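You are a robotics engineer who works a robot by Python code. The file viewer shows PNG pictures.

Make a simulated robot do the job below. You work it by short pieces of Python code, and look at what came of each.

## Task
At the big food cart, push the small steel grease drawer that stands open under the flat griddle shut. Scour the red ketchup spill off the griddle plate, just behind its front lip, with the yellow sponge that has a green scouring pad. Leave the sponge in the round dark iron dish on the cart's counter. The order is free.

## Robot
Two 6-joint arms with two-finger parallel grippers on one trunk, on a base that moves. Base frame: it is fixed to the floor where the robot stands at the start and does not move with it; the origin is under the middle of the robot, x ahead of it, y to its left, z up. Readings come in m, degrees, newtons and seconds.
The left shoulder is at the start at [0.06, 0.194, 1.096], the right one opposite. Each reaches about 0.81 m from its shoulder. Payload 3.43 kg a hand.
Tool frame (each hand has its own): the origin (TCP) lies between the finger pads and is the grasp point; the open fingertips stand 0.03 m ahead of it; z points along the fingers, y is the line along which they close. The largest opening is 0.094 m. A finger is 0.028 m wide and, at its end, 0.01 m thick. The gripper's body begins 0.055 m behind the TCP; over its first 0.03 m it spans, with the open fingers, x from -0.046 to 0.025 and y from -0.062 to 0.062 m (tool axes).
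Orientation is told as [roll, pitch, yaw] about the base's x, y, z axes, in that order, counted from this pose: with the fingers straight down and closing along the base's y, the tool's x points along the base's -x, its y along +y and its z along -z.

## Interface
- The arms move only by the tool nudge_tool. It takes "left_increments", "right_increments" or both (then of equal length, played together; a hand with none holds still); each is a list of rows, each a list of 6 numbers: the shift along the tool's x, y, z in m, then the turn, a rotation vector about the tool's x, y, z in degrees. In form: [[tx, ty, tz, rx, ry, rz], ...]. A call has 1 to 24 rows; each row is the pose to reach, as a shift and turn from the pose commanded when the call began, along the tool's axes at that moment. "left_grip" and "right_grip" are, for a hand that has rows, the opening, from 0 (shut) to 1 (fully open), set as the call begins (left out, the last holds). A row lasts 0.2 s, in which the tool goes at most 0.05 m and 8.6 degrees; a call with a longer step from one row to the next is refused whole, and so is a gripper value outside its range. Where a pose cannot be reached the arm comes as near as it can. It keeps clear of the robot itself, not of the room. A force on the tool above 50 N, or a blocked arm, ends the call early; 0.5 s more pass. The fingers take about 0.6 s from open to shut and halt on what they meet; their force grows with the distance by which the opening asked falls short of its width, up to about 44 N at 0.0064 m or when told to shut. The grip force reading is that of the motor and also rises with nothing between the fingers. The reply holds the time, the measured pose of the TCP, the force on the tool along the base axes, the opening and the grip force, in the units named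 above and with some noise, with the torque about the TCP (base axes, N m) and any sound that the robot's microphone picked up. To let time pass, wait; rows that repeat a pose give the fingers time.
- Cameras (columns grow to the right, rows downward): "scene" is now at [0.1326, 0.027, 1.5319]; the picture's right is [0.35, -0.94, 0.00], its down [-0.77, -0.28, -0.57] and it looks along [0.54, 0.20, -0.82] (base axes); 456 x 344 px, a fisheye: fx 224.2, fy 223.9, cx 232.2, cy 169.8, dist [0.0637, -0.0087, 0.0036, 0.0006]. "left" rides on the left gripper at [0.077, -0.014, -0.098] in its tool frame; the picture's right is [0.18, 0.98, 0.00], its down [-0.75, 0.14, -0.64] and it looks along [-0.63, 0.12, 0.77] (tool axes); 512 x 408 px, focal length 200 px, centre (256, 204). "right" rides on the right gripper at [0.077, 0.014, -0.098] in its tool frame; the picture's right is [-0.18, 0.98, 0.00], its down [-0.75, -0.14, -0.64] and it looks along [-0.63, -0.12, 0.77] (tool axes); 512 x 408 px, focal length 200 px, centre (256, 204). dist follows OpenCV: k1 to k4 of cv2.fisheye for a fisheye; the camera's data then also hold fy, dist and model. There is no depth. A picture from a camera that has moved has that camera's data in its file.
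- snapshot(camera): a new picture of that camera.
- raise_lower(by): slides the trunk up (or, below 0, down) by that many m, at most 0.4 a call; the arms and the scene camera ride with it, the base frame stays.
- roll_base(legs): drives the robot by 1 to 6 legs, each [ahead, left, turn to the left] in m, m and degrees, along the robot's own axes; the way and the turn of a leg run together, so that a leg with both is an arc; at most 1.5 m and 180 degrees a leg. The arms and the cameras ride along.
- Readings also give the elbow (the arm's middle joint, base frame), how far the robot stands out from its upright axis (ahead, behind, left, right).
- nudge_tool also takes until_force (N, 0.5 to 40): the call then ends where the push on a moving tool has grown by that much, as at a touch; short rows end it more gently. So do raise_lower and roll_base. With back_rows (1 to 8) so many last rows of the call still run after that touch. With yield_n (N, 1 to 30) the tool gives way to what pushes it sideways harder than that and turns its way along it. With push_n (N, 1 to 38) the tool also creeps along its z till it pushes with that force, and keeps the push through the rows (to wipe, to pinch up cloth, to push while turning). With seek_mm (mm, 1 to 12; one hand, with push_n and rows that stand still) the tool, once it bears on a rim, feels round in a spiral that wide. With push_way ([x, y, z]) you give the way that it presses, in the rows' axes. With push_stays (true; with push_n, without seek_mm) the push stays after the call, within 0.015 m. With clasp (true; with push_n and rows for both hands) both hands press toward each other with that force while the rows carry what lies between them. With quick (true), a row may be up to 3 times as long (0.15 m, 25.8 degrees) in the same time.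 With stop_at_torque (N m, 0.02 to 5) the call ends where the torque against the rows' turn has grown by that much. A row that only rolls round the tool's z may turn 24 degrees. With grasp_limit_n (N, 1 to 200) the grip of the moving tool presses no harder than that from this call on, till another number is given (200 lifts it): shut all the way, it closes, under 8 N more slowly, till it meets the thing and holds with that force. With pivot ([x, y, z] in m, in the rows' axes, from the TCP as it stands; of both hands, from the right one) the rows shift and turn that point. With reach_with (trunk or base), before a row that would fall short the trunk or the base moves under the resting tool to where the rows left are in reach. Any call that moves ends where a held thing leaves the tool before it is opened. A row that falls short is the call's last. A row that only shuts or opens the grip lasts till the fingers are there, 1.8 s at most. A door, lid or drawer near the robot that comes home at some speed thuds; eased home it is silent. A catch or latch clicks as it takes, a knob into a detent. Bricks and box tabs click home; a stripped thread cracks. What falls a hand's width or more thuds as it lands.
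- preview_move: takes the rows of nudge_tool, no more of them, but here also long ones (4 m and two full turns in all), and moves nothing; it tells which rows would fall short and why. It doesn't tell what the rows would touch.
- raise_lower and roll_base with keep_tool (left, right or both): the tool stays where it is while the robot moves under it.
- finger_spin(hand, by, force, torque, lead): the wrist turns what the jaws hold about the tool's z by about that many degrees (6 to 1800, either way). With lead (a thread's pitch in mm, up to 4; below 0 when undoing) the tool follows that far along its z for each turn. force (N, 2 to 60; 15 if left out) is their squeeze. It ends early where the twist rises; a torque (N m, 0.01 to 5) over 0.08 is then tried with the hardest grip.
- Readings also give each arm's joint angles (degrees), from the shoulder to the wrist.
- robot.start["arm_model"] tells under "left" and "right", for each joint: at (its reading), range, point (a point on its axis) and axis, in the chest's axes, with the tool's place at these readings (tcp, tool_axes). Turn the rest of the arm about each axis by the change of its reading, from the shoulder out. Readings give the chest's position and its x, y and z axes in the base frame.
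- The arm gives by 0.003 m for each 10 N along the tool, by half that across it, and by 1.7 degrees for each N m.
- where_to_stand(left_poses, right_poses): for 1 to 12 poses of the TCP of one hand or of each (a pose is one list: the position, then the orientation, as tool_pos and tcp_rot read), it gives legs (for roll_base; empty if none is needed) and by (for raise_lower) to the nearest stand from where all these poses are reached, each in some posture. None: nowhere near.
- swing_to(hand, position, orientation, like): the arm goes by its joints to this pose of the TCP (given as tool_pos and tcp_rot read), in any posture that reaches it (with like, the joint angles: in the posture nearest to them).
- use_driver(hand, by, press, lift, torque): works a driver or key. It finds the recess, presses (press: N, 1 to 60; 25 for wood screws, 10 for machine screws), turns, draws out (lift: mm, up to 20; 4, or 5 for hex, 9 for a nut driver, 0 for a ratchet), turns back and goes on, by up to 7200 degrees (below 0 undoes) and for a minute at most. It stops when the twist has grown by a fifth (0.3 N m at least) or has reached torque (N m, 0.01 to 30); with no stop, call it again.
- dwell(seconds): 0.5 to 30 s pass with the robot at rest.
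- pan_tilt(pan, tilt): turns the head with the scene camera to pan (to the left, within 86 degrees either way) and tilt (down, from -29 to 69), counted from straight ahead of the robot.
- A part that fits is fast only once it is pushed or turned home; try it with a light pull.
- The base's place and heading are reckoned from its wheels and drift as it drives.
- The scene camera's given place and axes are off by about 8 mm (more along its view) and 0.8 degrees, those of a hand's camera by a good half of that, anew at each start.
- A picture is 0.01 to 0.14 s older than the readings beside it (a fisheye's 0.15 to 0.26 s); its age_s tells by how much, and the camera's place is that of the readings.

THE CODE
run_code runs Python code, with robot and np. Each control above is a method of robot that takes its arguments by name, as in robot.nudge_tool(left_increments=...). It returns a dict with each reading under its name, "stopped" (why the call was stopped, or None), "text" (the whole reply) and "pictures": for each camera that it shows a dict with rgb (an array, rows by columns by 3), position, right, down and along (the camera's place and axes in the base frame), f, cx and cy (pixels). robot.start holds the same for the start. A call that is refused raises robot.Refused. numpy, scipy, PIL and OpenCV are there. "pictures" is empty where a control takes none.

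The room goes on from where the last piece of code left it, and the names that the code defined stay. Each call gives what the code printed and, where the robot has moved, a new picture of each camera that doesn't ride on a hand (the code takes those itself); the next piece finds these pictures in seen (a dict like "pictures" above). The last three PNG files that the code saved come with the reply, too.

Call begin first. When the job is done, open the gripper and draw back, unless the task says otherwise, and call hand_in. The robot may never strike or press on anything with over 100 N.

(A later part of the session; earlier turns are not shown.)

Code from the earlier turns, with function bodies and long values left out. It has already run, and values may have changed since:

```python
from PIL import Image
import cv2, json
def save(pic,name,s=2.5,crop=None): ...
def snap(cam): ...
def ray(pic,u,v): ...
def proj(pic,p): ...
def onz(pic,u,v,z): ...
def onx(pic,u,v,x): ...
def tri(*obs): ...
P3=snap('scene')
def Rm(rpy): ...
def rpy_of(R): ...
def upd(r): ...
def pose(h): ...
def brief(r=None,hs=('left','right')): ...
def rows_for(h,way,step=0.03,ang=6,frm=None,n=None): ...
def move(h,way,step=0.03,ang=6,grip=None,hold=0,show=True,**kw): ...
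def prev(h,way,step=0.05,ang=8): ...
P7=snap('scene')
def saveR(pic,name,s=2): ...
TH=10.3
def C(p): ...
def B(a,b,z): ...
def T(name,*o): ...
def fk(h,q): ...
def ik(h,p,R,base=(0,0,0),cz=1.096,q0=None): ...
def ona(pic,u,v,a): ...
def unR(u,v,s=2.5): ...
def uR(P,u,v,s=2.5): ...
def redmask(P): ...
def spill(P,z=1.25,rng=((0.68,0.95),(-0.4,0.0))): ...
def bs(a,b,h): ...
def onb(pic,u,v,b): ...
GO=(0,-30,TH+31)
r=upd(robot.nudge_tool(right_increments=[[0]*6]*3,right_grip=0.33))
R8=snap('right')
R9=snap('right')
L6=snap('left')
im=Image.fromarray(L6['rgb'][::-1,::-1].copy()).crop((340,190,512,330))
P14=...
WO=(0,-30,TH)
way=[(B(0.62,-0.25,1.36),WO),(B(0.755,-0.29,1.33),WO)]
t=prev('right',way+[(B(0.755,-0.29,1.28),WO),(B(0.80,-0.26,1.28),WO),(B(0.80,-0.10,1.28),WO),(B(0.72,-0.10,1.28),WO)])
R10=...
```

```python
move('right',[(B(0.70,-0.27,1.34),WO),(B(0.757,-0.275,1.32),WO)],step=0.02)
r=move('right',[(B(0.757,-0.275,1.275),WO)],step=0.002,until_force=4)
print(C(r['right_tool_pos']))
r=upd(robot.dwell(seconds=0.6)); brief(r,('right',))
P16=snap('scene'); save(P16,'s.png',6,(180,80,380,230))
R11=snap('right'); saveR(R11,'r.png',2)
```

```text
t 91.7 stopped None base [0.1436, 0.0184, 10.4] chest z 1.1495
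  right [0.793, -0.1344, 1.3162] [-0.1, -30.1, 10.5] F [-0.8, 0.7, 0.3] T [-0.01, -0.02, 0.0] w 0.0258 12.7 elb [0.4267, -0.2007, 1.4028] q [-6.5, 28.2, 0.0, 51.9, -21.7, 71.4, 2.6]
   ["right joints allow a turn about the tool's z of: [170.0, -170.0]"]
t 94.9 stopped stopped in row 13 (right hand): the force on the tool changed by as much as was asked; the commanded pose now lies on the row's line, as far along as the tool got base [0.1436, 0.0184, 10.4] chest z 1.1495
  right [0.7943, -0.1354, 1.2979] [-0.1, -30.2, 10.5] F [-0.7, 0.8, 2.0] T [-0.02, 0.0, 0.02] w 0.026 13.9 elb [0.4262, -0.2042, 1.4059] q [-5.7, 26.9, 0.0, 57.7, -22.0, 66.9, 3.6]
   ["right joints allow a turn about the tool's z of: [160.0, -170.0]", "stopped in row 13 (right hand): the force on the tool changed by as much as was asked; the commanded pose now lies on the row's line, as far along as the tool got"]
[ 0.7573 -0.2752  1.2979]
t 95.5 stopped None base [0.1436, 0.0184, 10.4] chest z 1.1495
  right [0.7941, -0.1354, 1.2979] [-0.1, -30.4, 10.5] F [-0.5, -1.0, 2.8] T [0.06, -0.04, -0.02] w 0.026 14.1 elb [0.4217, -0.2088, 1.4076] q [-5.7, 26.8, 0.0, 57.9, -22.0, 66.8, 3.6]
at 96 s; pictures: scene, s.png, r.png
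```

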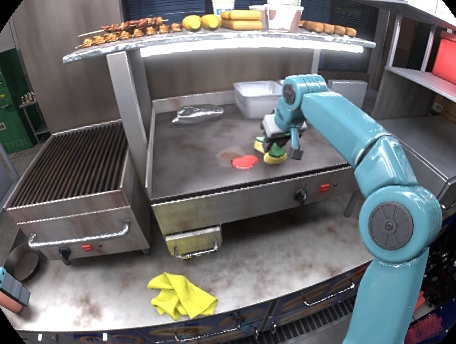

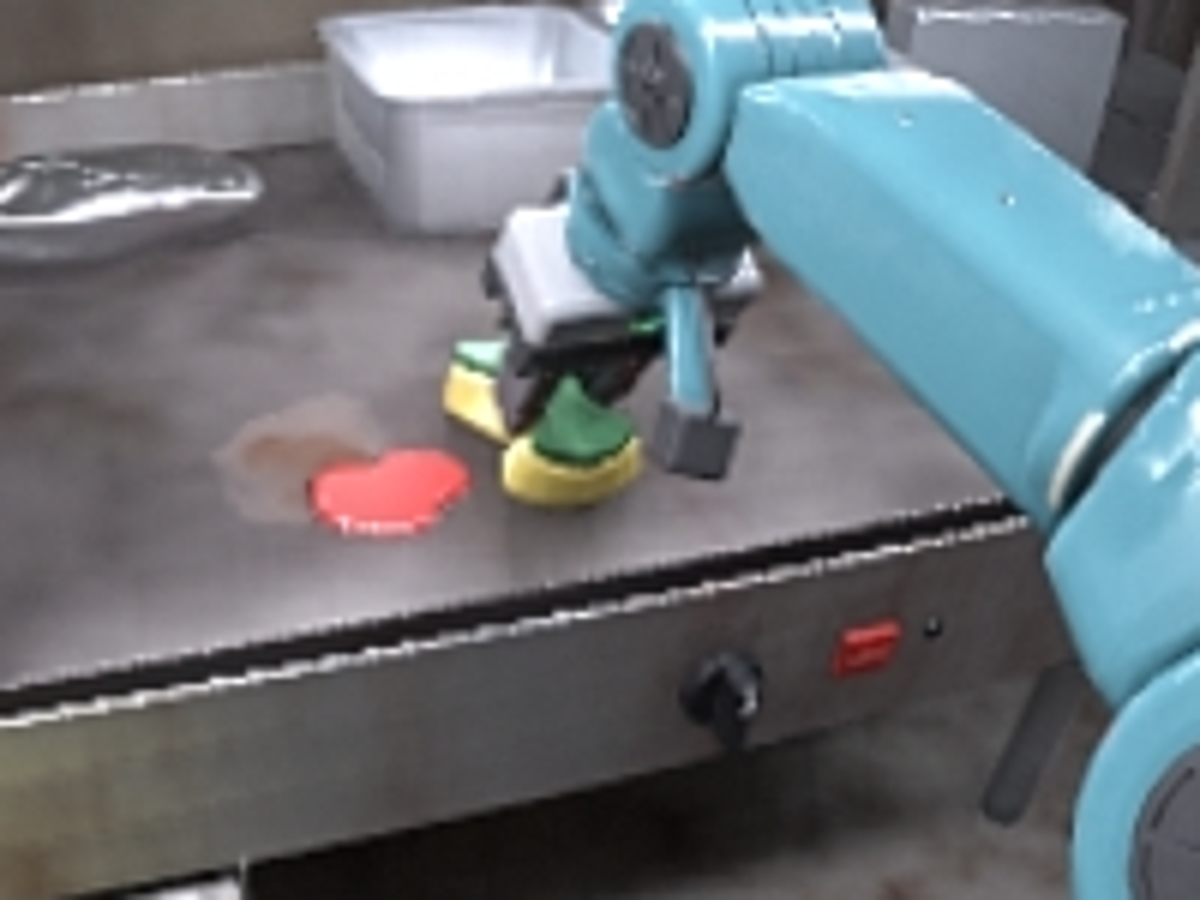

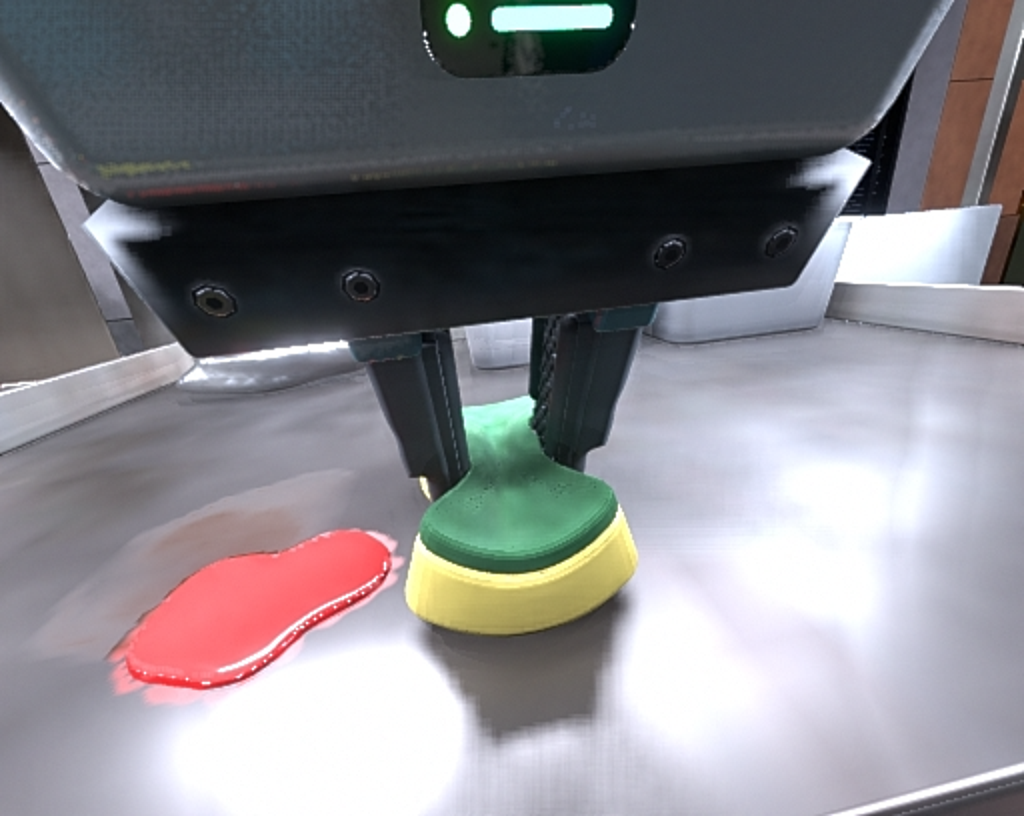

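```python
for z in (1.248,1.253):
    print(z,[C(onz(R11,*unR(u,v,2),z))[:2] for u,v in((115,680),(200,700),(400,555),(350,528),(215,560))],'brown',[C(onz(R11,*unR(u,v,2),z))[:2] for u,v in((30,640),(330,470),(180,505))])
def wipe(pts,f=6,step=0.012,o=None,hold=0,show=True):
    p,R=pose('right'); z=p[2]
    way=[(B(a,b,z),o) for a,b in pts]
    pw=[float(x) for x in R.T@np.array([0,0,-1.])]
    r=move('right',way,step=step,hold=hold,push_n=f,push_way=pw,show=show)
    if show: print('   cart',C(r['right_tool_pos']))
    return r
wipe([(0.757,-0.275)],hold=4)
wipe([(0.757,-0.13)],step=0.01)
R12=snap('right'); saveR(R12,'r.png',2)
P16=snap('scene'); save(P16,'s.png',6,(180,80,380,230))
```

```text
1.248 [array([ 0.7339, -0.1564]), array([ 0.7225, -0.1838]), array([ 0.7644, -0.229 ]), array([ 0.7868, -0.2067]), array([ 0.7807, -0.1583])] brown [array([ 0.7556, -0.1174]), array([ 0.844 , -0.1842]), array([ 0.8305, -0.1177])]
1.253 [array([ 0.7291, -0.1618]), array([ 0.7183, -0.1878]), array([ 0.758 , -0.2305]), array([ 0.7792, -0.2094]), array([ 0.7734, -0.1636])] brown [array([ 0.7496, -0.1248]), array([ 0.8334, -0.1881]), array([ 0.8206, -0.1251])]
t 97.0 stopped None base [0.1436, 0.0184, 10.4] chest z 1.1495
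  right [0.7946, -0.1338, 1.2962] [-0.1, -30.5, 10.5] F [0.4, 0.1, 4.0] T [0.01, -0.03, 0.02] w 0.0262 14.6 elb [0.4237, -0.2076, 1.4114] q [-5.6, 26.5, 0.0, 58.7, -22.0, 66.1, 3.8]
   ["right joints allow a turn about the tool's z of: [160.0, -170.0]"]
   cart [ 0.7579 -0.2737  1.2962]
t 100.4 stopped None base [0.1436, 0.0184, 10.4] chest z 1.1495
  right [0.7675, 0.0051, 1.2933] [-0.4, -30.4, 10.5] F [0.2, -2.3, 6.2] T [-0.12, -0.04, -0.01] w 0.0263 15.4 elb [0.4226, -0.1475, 1.4106] q [-21.6, 32.3, 0.0, 59.9, -30.3, 67.0, 22.8]
   ["right joints allow a turn about the tool's z of: [150.0, -190.0]"]
   cart [ 0.756  -0.1322  1.2933]
at 101 s; pictures: scene, r.png, s.png
```

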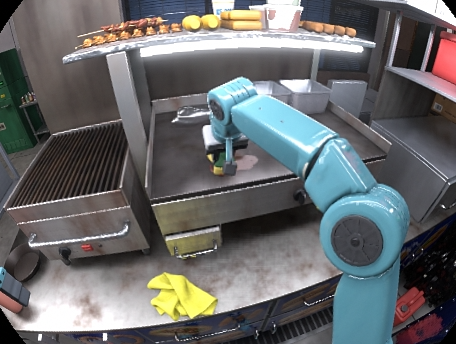

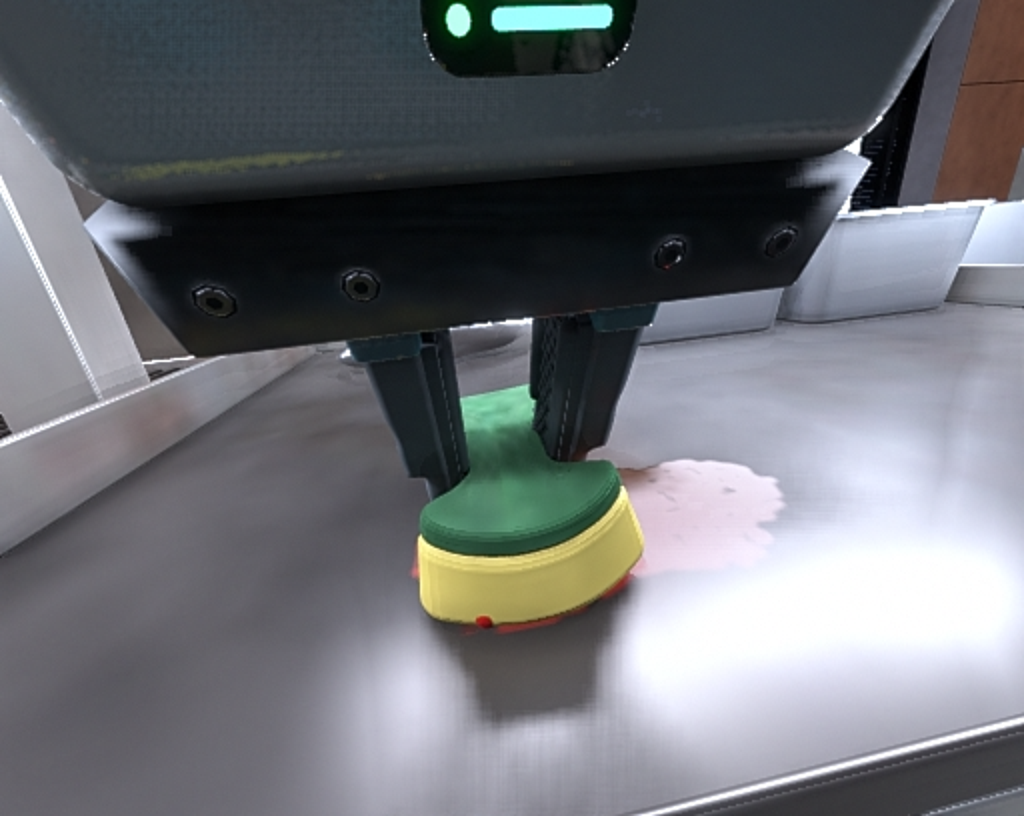

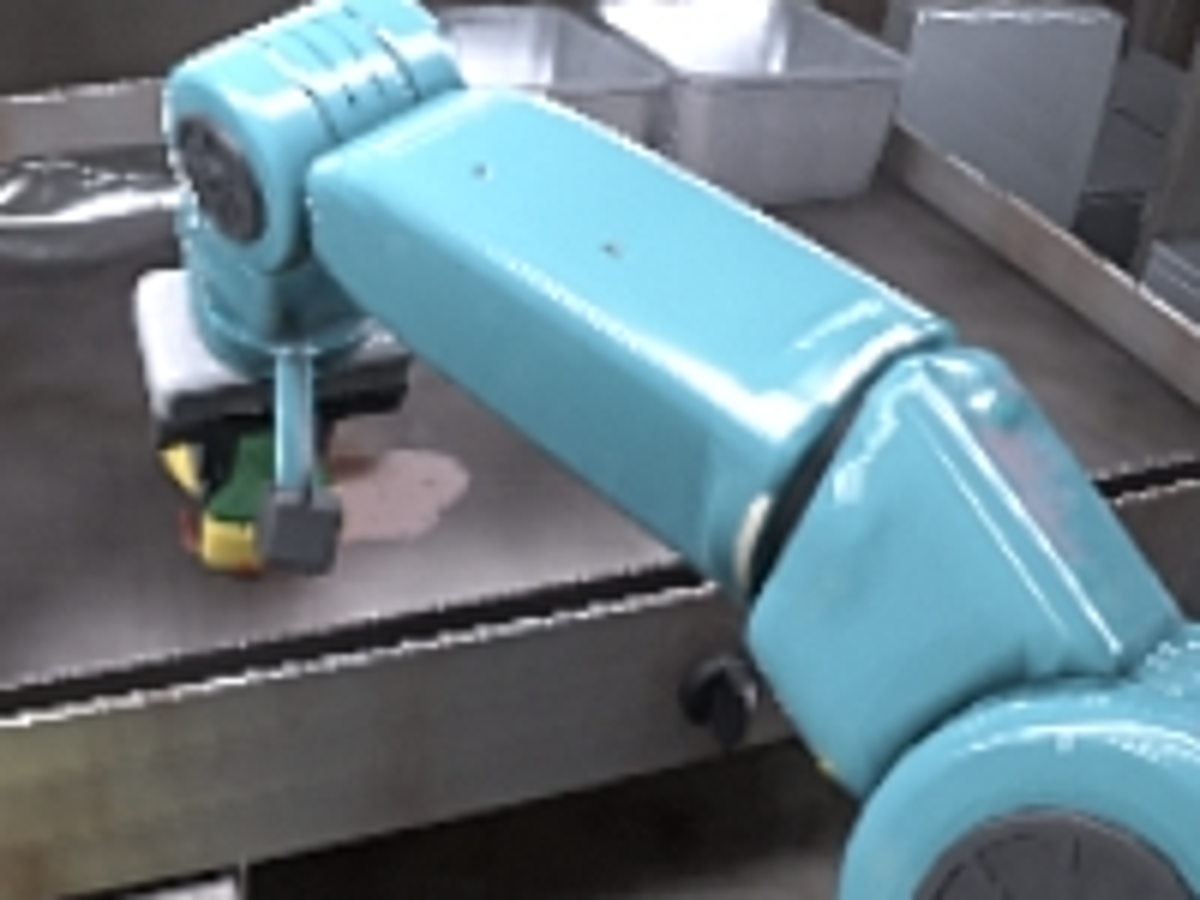

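```python
wipe([(0.750,-0.12)],step=0.004,hold=10)
wipe([(0.750,-0.27)],step=0.008)
R12=snap('right'); saveR(R12,'r.png',2)
P16=snap('scene'); save(P16,'s.png',6,(180,80,380,230))
```

```text
t 103.8 stopped None base [0.1436, 0.0184, 10.4] chest z 1.1495
  right [0.7585, 0.0163, 1.2935] [-0.1, -30.5, 10.5] F [0.9, -1.8, 6.8] T [-0.06, -0.1, -0.02] w 0.0263 14.8 elb [0.4192, -0.1427, 1.4152] q [-23.1, 31.8, 0.0, 61.6, -31.1, 66.6, 24.9]
   ["right joints allow a turn about the tool's z of: [140.0, -190.0]"]
   cart [ 0.7492 -0.1196  1.2935]
t 108.1 stopped None base [0.1436, 0.0184, 10.4] chest z 1.1495
  right [0.7864, -0.1287, 1.2917] [0.3, -30.5, 10.4] F [0.3, 2.5, 6.8] T [0.14, 0.01, 0.0] w 0.0262 15.2 elb [0.4119, -0.2119, 1.4151] q [-6.2, 24.8, 0.0, 62.8, -22.4, 64.1, 5.3]
   ["right joints allow a turn about the tool's z of: [160.0, -170.0]"]
   cart [ 0.7507 -0.2672  1.2917]
at 108 s; pictures: scene, r.png, s.png
```

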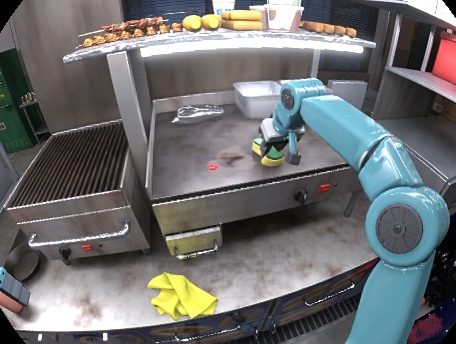

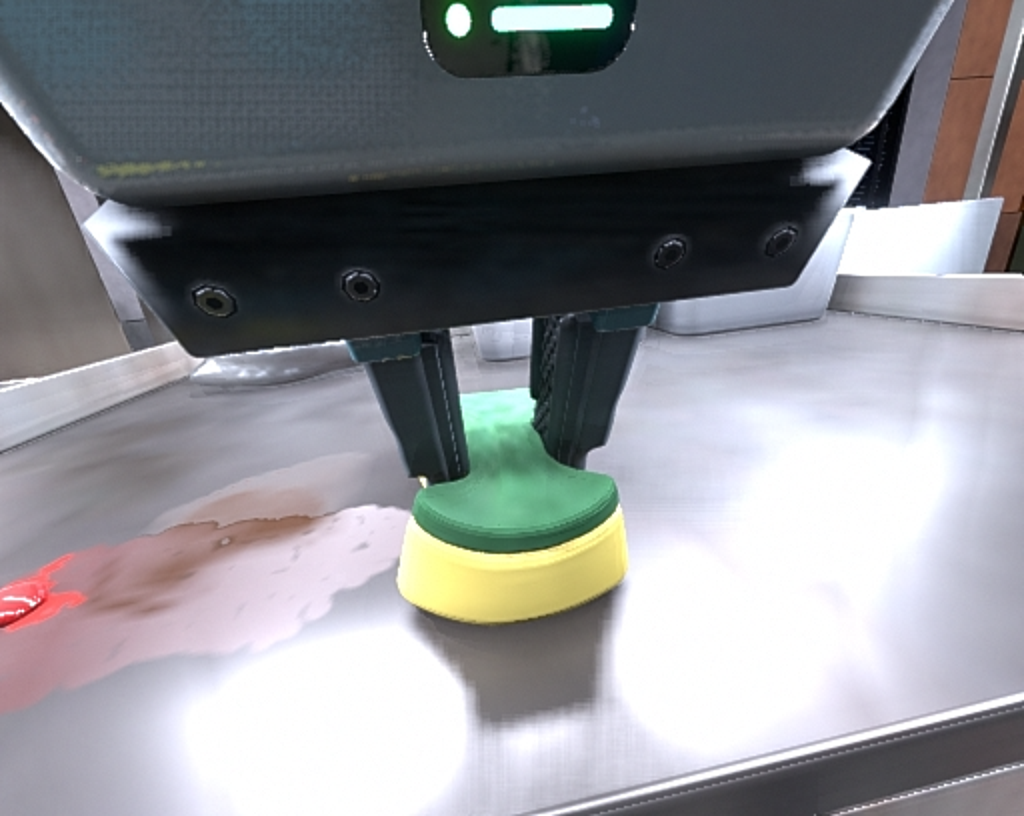

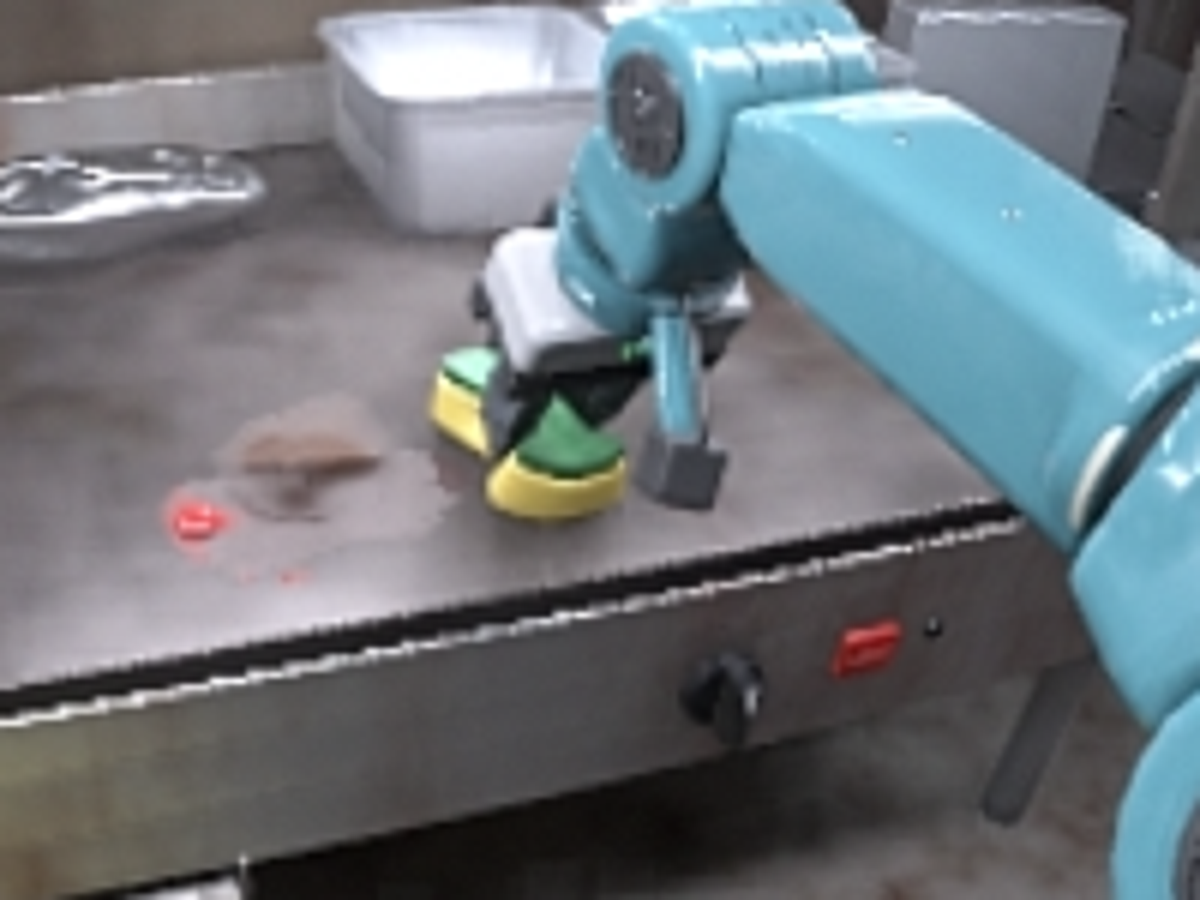

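```python
def cp(P,u,v,z=1.25): return C(onz(P,180+u/6-0.4,80+v/6-0.4,z))[:2]
print('blob',cp(P16,197,521),'specks',cp(P16,250,580),cp(P16,295,577),'brown',cp(P16,240,460),cp(P16,380,460),cp(P16,320,395), 'R',C(onz(R12,*unR(15,603,2),1.25)))
move('right',[(B(0.75,-0.267,1.315),WO),(B(0.752,-0.09,1.315),WO)],step=0.02)
R13=snap('right'); saveR(R13,'r0.png',2)
move('right',[(B(0.752,-0.09,1.294),WO)],step=0.004,until_force=6)
wipe([(0.752,-0.09)],hold=8,f=7)
wipe([(0.742,-0.09),(0.742,-0.25)],step=0.008,f=7)
R12=snap('right'); saveR(R12,'r.png',2)
P16=snap('scene'); save(P16,'s.png',6,(180,80,380,230))
```

```text
blob [ 0.7697 -0.1065] specks [ 0.7234 -0.1202] [ 0.7204 -0.139 ] brown [ 0.8116 -0.1354] [ 0.7944 -0.1995] [ 0.8582 -0.1874] R [ 0.7586 -0.1025  1.25  ]
t 110.7 stopped None base [0.1436, 0.0184, 10.4] chest z 1.1495
  right [0.7558, 0.0431, 1.3134] [-0.2, -29.4, 10.5] F [-0.6, 0.8, -0.1] T [0.0, 0.04, 0.02] w 0.0259 13.0 elb [0.4291, -0.1184, 1.4067] q [-26.5, 37.1, 0.0, 50.0, -30.3, 74.7, 24.4]
   ["right joints allow a turn about the tool's z of: [140.0, -190.0]"]
t 112.8 stopped None base [0.1436, 0.0184, 10.4] chest z 1.1496
  right [0.7555, 0.0468, 1.2965] [-0.1, -30.1, 9.9] F [-0.4, 0.4, 5.4] T [-0.02, -0.03, -0.01] w 0.0262 14.4 elb [0.4258, -0.1242, 1.4083] q [-26.2, 35.8, 0.0, 56.1, -31.6, 69.9, 27.4]
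   ["right joints allow a turn about the tool's z of: [140.0, -200.0]"]
t 114.8 stopped None base [0.1436, 0.0184, 10.4] chest z 1.1495
  right [0.7566, 0.046, 1.2932] [0.0, -30.3, 10.0] F [-0.9, 0.4, 5.7] T [0.02, -0.03, 0.0] w 0.0263 14.6 elb [0.4233, -0.1232, 1.4082] q [-26.0, 35.3, 0.0, 57.4, -31.7, 68.8, 27.7]
   ["right joints allow a turn about the tool's z of: [140.0, -200.0]"]
   cart [ 0.7526 -0.09    1.2932]
t 119.9 stopped None base [0.1436, 0.0184, 10.4] chest z 1.1495
  right [0.7751, -0.1104, 1.2921] [0.3, -30.5, 9.8] F [0.0, 2.7, 7.7] T [0.13, -0.01, 0.0] w 0.0266 15.2 elb [0.4064, -0.2053, 1.4204] q [-8.7, 23.4, 0.0, 66.6, -24.4, 62.8, 9.6]
   ["right joints allow a turn about the tool's z of: [160.0, -180.0]"]
   cart [ 0.7429 -0.2472  1.2921]
at 121 s; pictures: scene, r0.png, r.png, s.png
```

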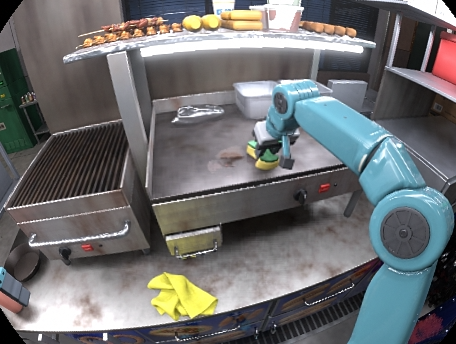

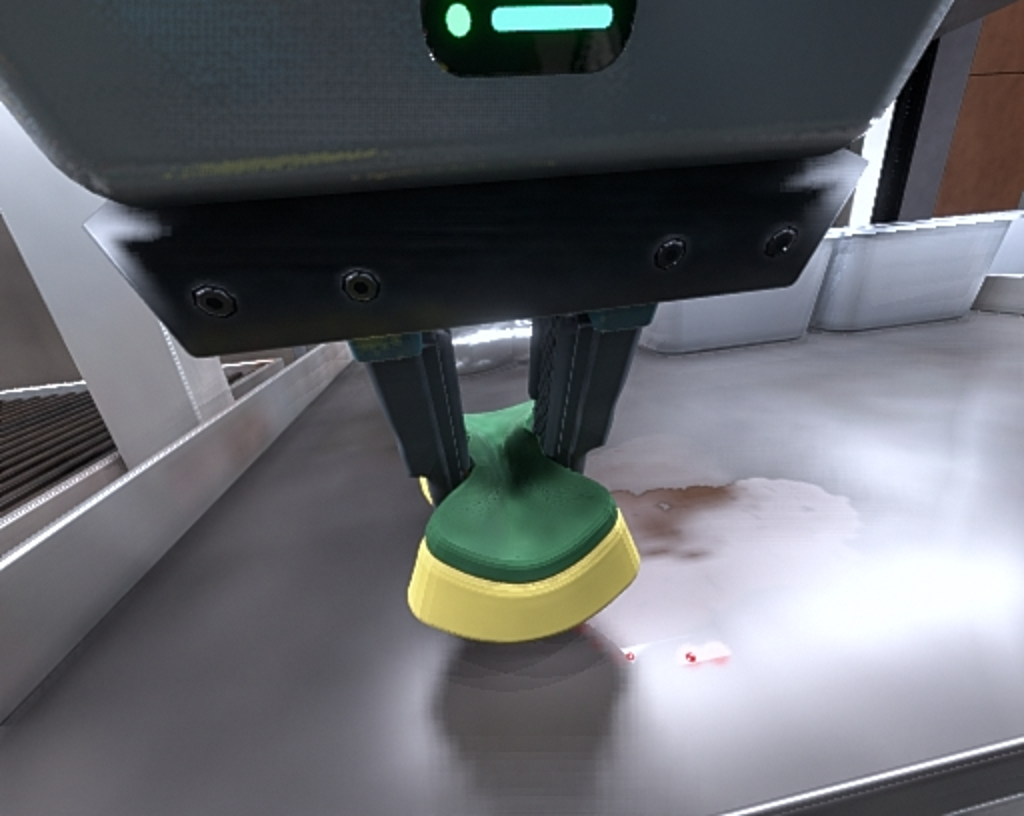

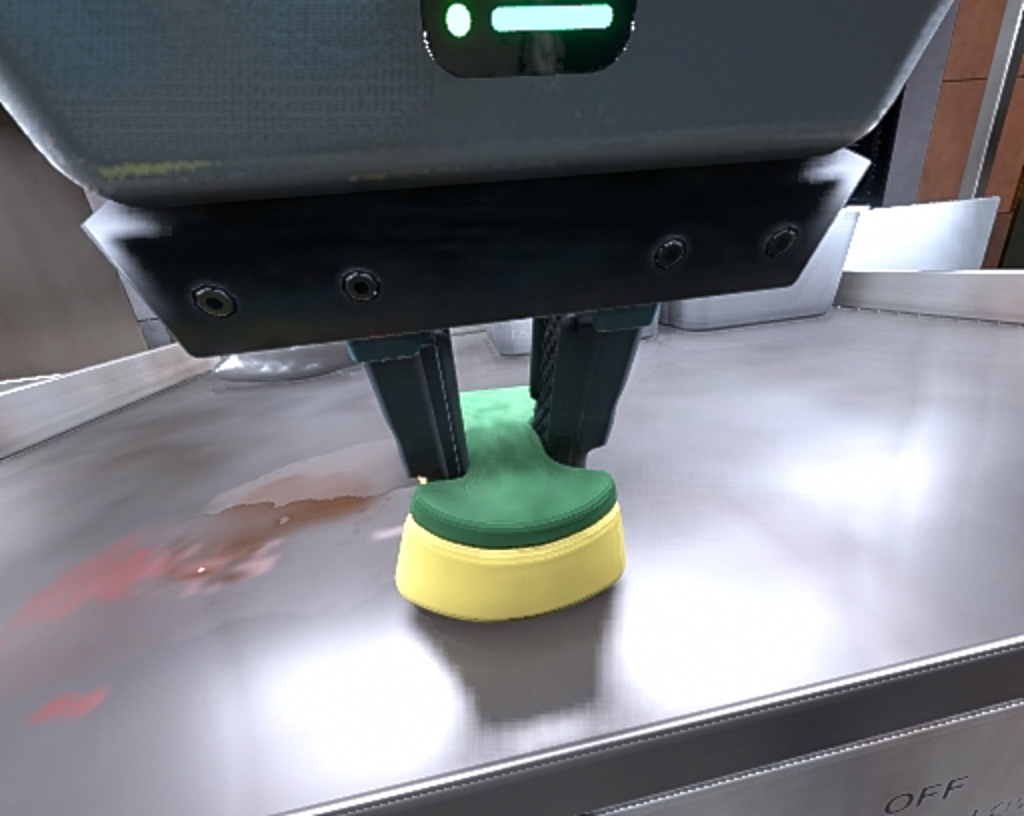

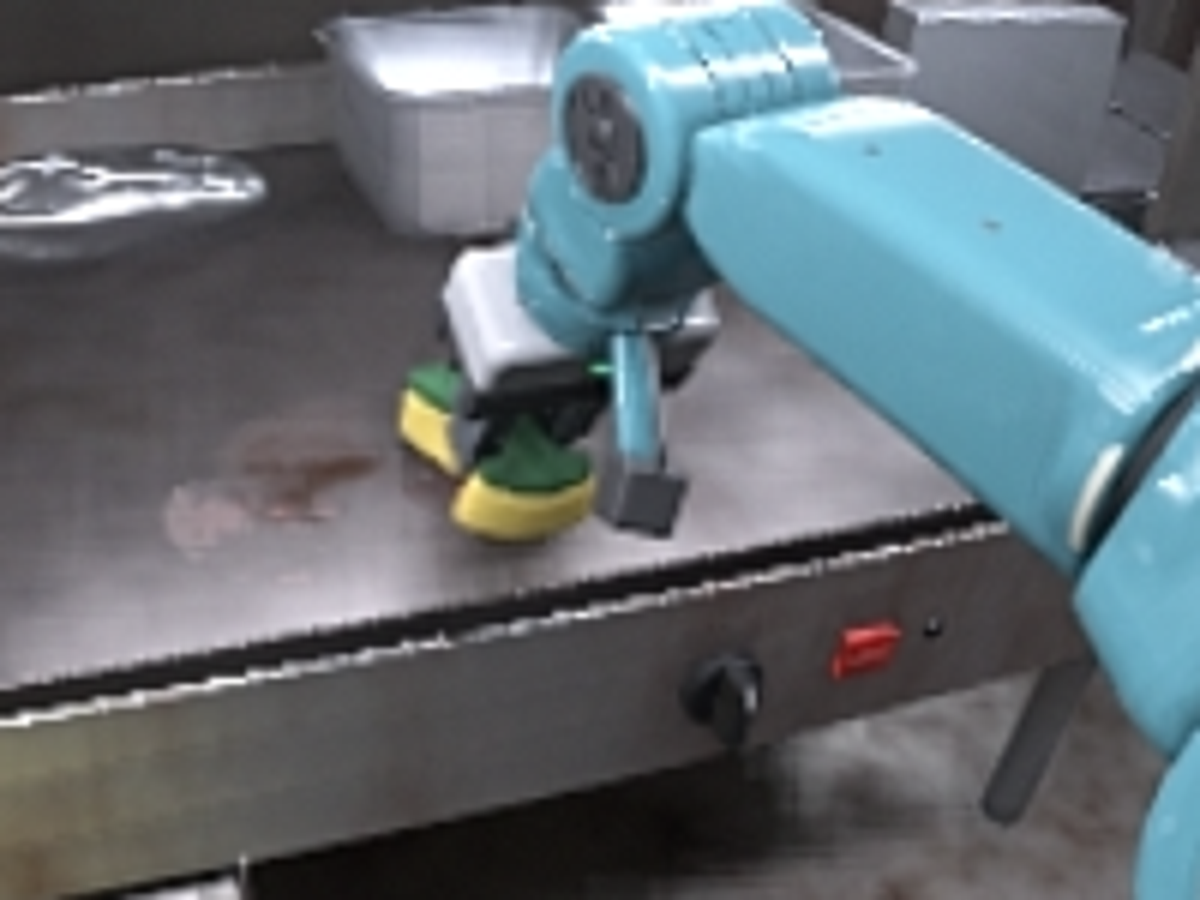

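```python
for a in (0.735,0.76,0.785,0.76,0.74):
    r=wipe([(a,-0.25),(a,-0.065),(a,-0.255)],step=0.02,f=8,o=WO,show=False)
    print(a,r['stopped'],C(r['right_tool_pos']),r['right_contact_force'],r['right_width'],r['right_tcp_rot'])
    if r['stopped']: break
R12=snap('right'); saveR(R12,'r.png',2)
P16=snap('scene'); save(P16,'s.png',6,(180,80,380,230))
```

```text
0.735 None [ 0.7357 -0.2567  1.2919] [-1.0, 4.1, 8.3] 0.0265 [0.0, -29.9, 10.5]
0.76 None [ 0.7589 -0.2535  1.2914] [-0.1, 2.9, 6.3] 0.0264 [-0.2, -30.1, 10.6]
0.785 None [ 0.7837 -0.2564  1.2895] [-0.6, 3.7, 7.8] 0.0268 [0.3, -30.1, 10.1]
0.76 None [ 0.7615 -0.2543  1.2917] [-1.2, 3.2, 7.5] 0.0263 [-0.1, -29.8, 10.4]
0.74 None [ 0.7377 -0.2543  1.291 ] [-0.5, 2.9, 7.5] 0.0263 [0.1, -30.1, 10.2]
at 145 s; pictures: scene, r.png, s.png
```

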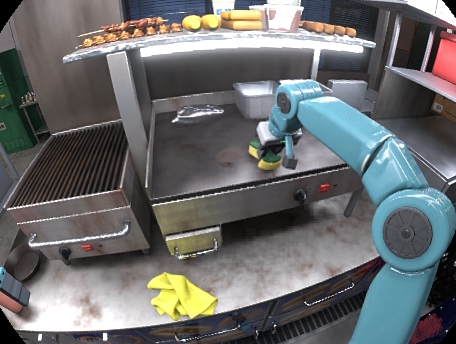

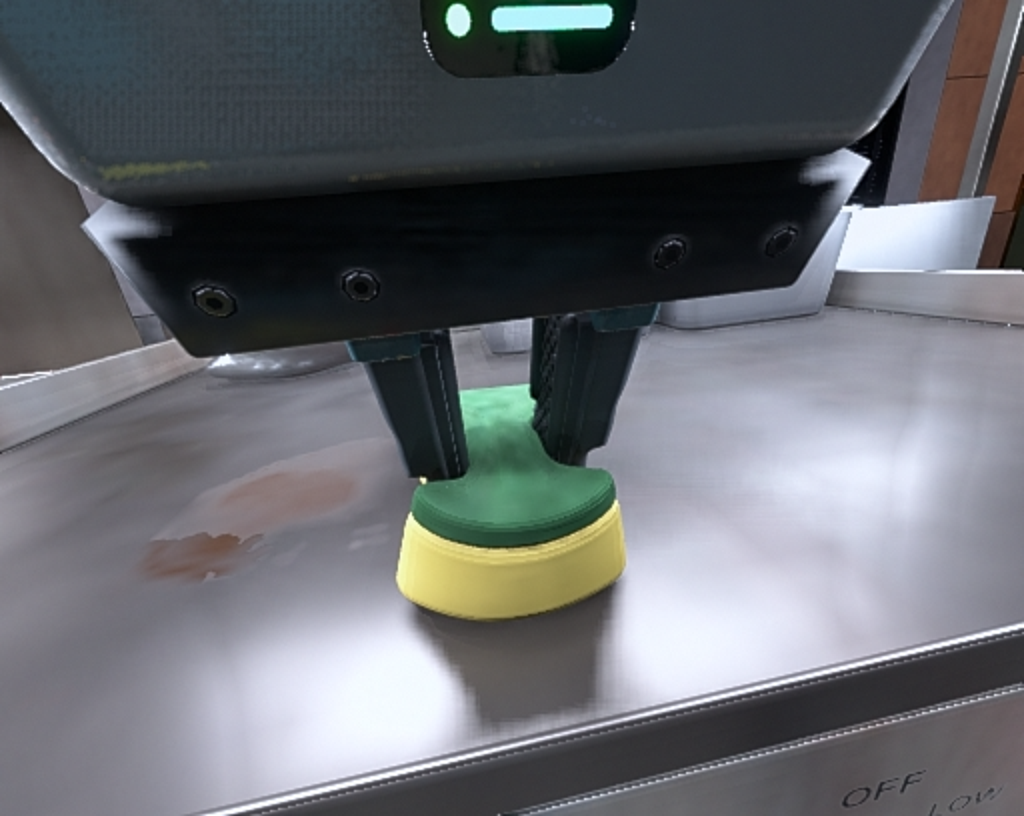

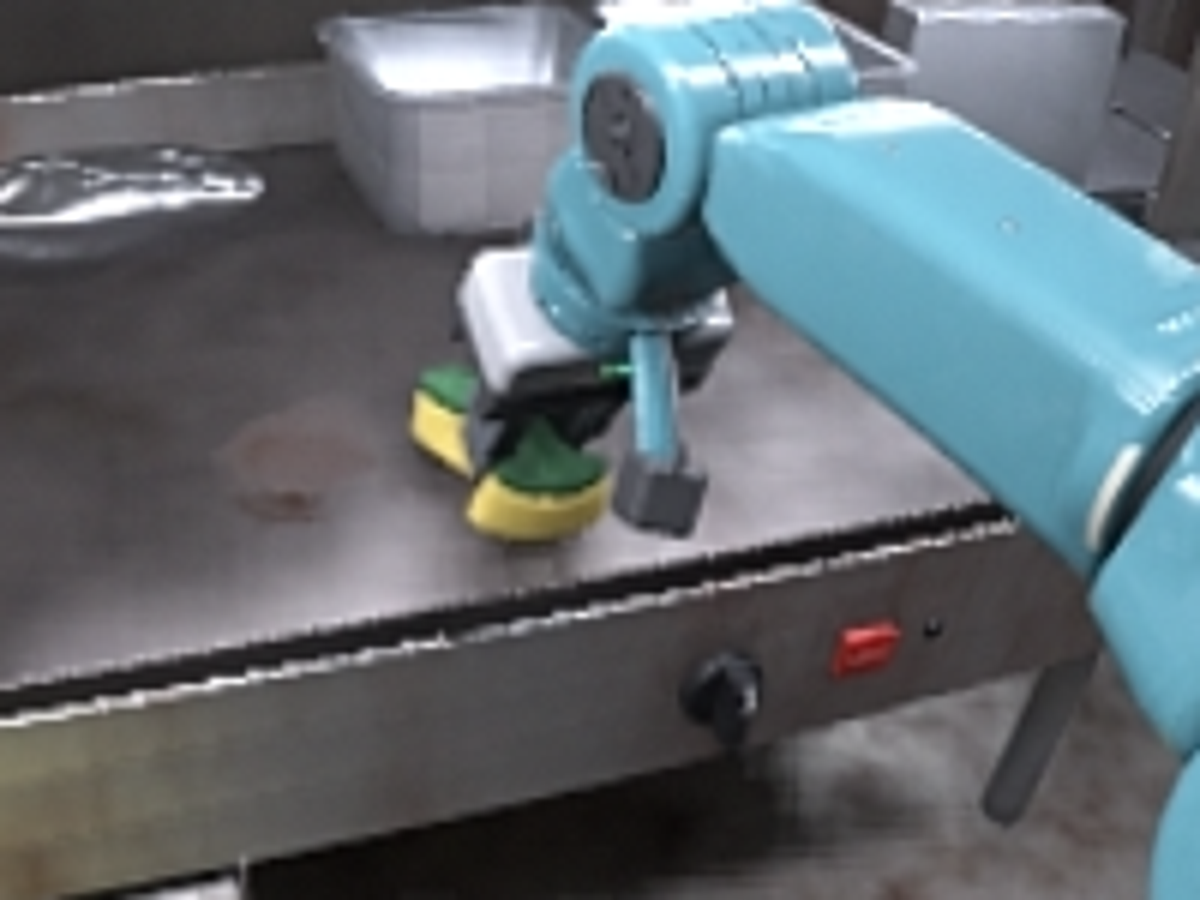

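```python
print([C(onz(R12,*unR(u,v,2),1.25))[:2] for u,v in((145,575),(260,540),(200,555),(370,535),(290,490))])
def scrub(paths,f=8,step=0.02):
    for pts in paths:
        r=wipe(pts,step=step,f=f,o=WO,show=False)
        print(r['stopped'],C(r['right_tool_pos']),r['right_contact_force'],r['right_width'])
        if r['stopped']: break
scrub([[(0.75,-0.09),(0.75,-0.22),(0.755,-0.09)],[(0.745,-0.22),(0.745,-0.09),(0.76,-0.22)],[(0.765,-0.09),(0.755,-0.14),(0.725,-0.14),(0.785,-0.145),(0.725,-0.15)],[(0.78,-0.15),(0.73,-0.13),(0.75,-0.09),(0.75,-0.26)]],f=9)
R12=snap('right'); saveR(R12,'r.png',2)
P16=snap('scene'); save(P16,'s.png',6,(180,80,380,230))
```

```text
[array([ 0.7494, -0.1274]), array([ 0.7584, -0.1601]), array([ 0.7555, -0.1413]), array([ 0.7496, -0.2006]), array([ 0.7938, -0.1586])]
None [ 0.7571 -0.0951  1.2889] [0.4, -4.3, 10.1] 0.0267
None [ 0.7611 -0.2152  1.2876] [-0.1, 3.1, 9.5] 0.0267
None [ 0.7263 -0.1523  1.2892] [2.7, 1.1, 6.9] 0.0266
None [ 0.7498 -0.2582  1.2903] [-1.1, 3.1, 9.6] 0.0267
at 163 s; pictures: scene, r.png, s.png
```

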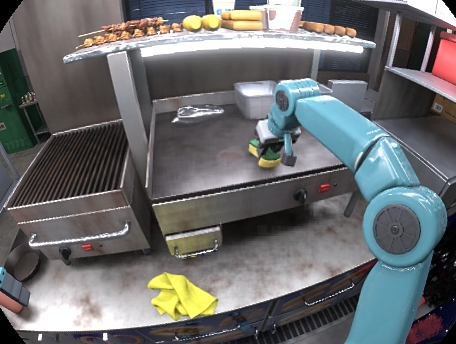

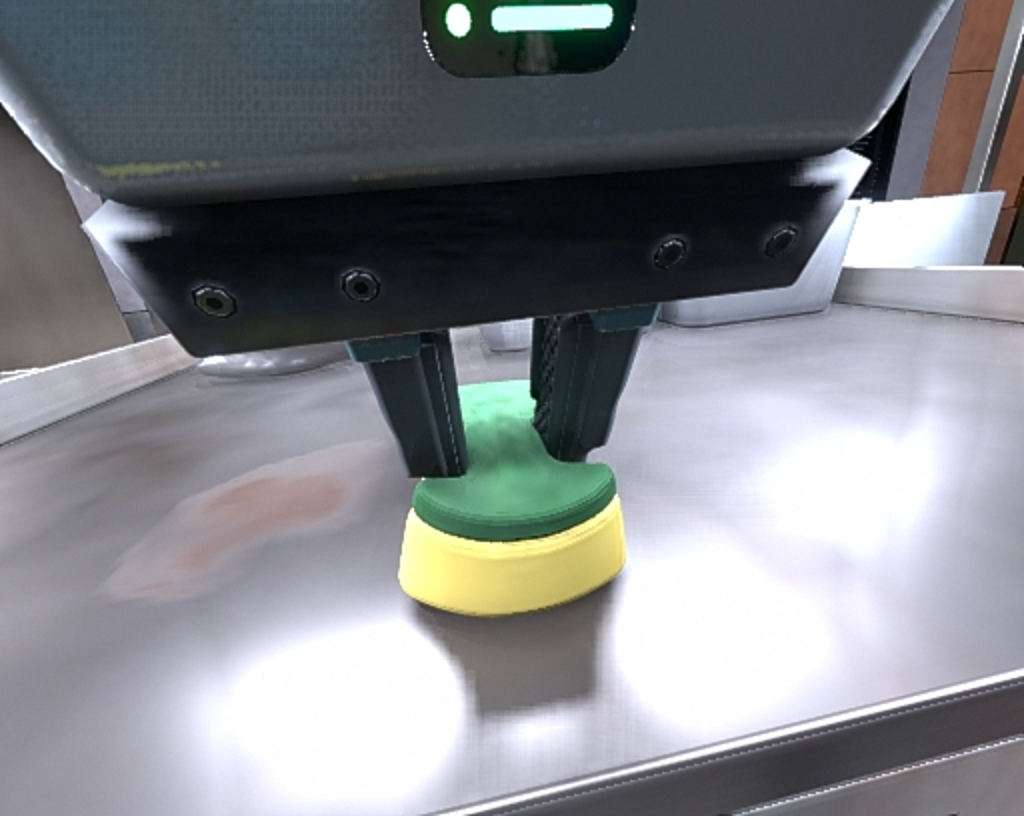

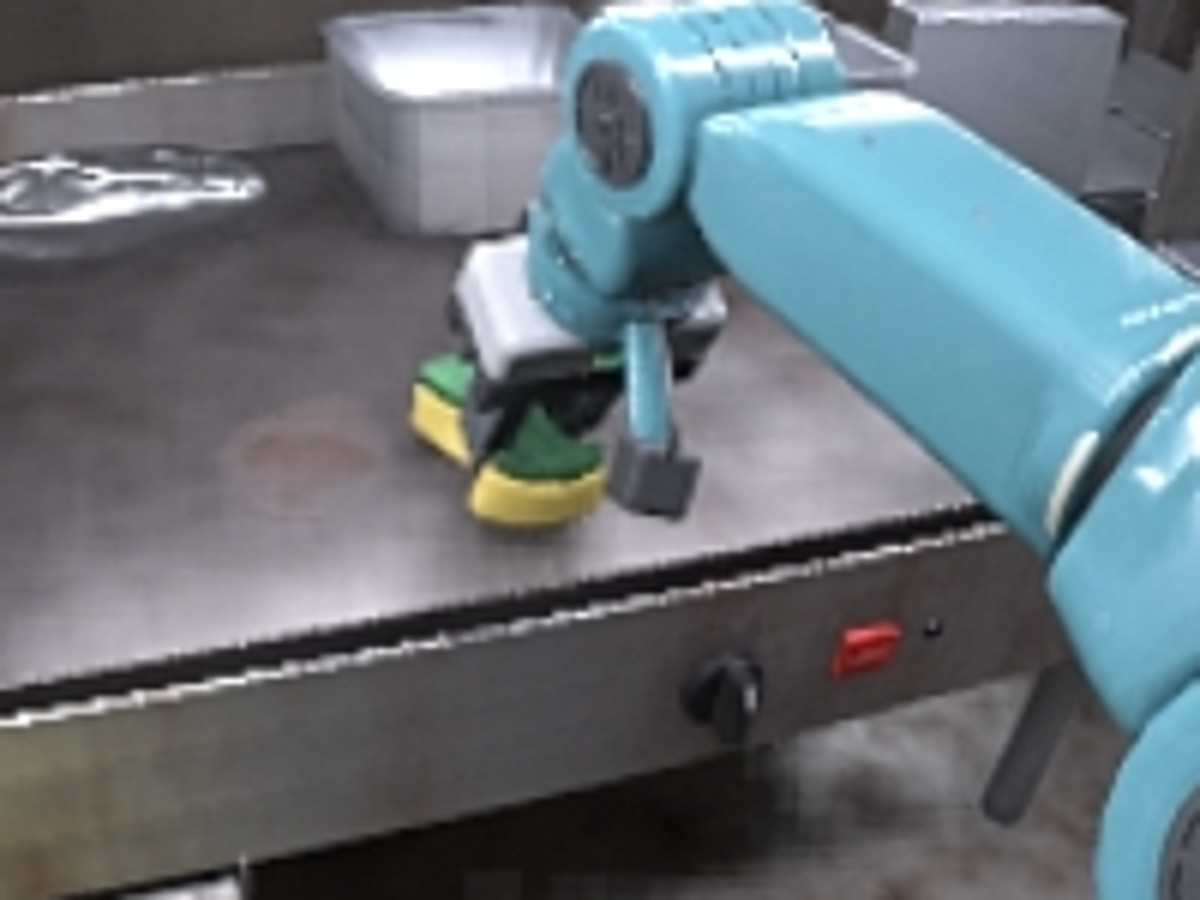

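```python
def rect(P,a0=0.67,a1=0.90,b0=-0.32,b1=-0.03,res=0.0005,z=1.25):
    aa=np.arange(a1,a0,-res); bb=np.arange(b1,b0,-res); A,Bb=np.meshgrid(aa,bb,indexing='ij'); t=np.radians(TH)
    X=np.stack([A*np.cos(t)-Bb*np.sin(t),A*np.sin(t)+Bb*np.cos(t),np.full_like(A,z)],-1)-P['position']
    x,y,zz=X@P['right'],X@P['down'],X@P['along']
    if P.get('model')=='fisheye':
        r=np.hypot(x,y); th=np.arctan2(r,zz); k=P['dist']; td=th*(1+k[0]*th**2+k[1]*th**4+k[2]*th**6+k[3]*th**8)
        u=P['cx']+P['f']*td*x/r; v=P['cy']+P['fy']*td*y/r
    else: u=P['cx']+P['f']*x/zz; v=P['cy']+P['f']*y/zz
    return cv2.remap(P['rgb'],u.astype('f4'),v.astype('f4'),cv2.INTER_CUBIC)
move('right',[(B(0.7573,-0.2752,1.299),WO)],step=0.008,hold=2)
R14=snap('right')
Image.fromarray(np.vstack([R11['rgb'][::-1,::-1][200:380,:260],R14['rgb'][::-1,::-1][200:380,:260]])).resize((1040,1440),Image.BICUBIC).save('c.png')
Image.fromarray(np.hstack([rect(R11),rect(R14)])).save('d.png')
```

```text
t 164.6 stopped None base [0.1436, 0.0184, 10.4] chest z 1.1512
  right [0.793, -0.136, 1.2953] [-0.4, -29.4, 10.3] F [-0.4, 0.3, 3.0] T [0.1, -0.02, 0.03] w 0.0263 14.6 elb [0.4252, -0.206, 1.4104] q [-5.6, 27.3, 0.0, 57.3, -22.3, 67.7, 3.8]
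   ["right joints allow a turn about the tool's z of: [160.0, -170.0]"]
at 165 s; pictures: scene, c.png, d.png
```

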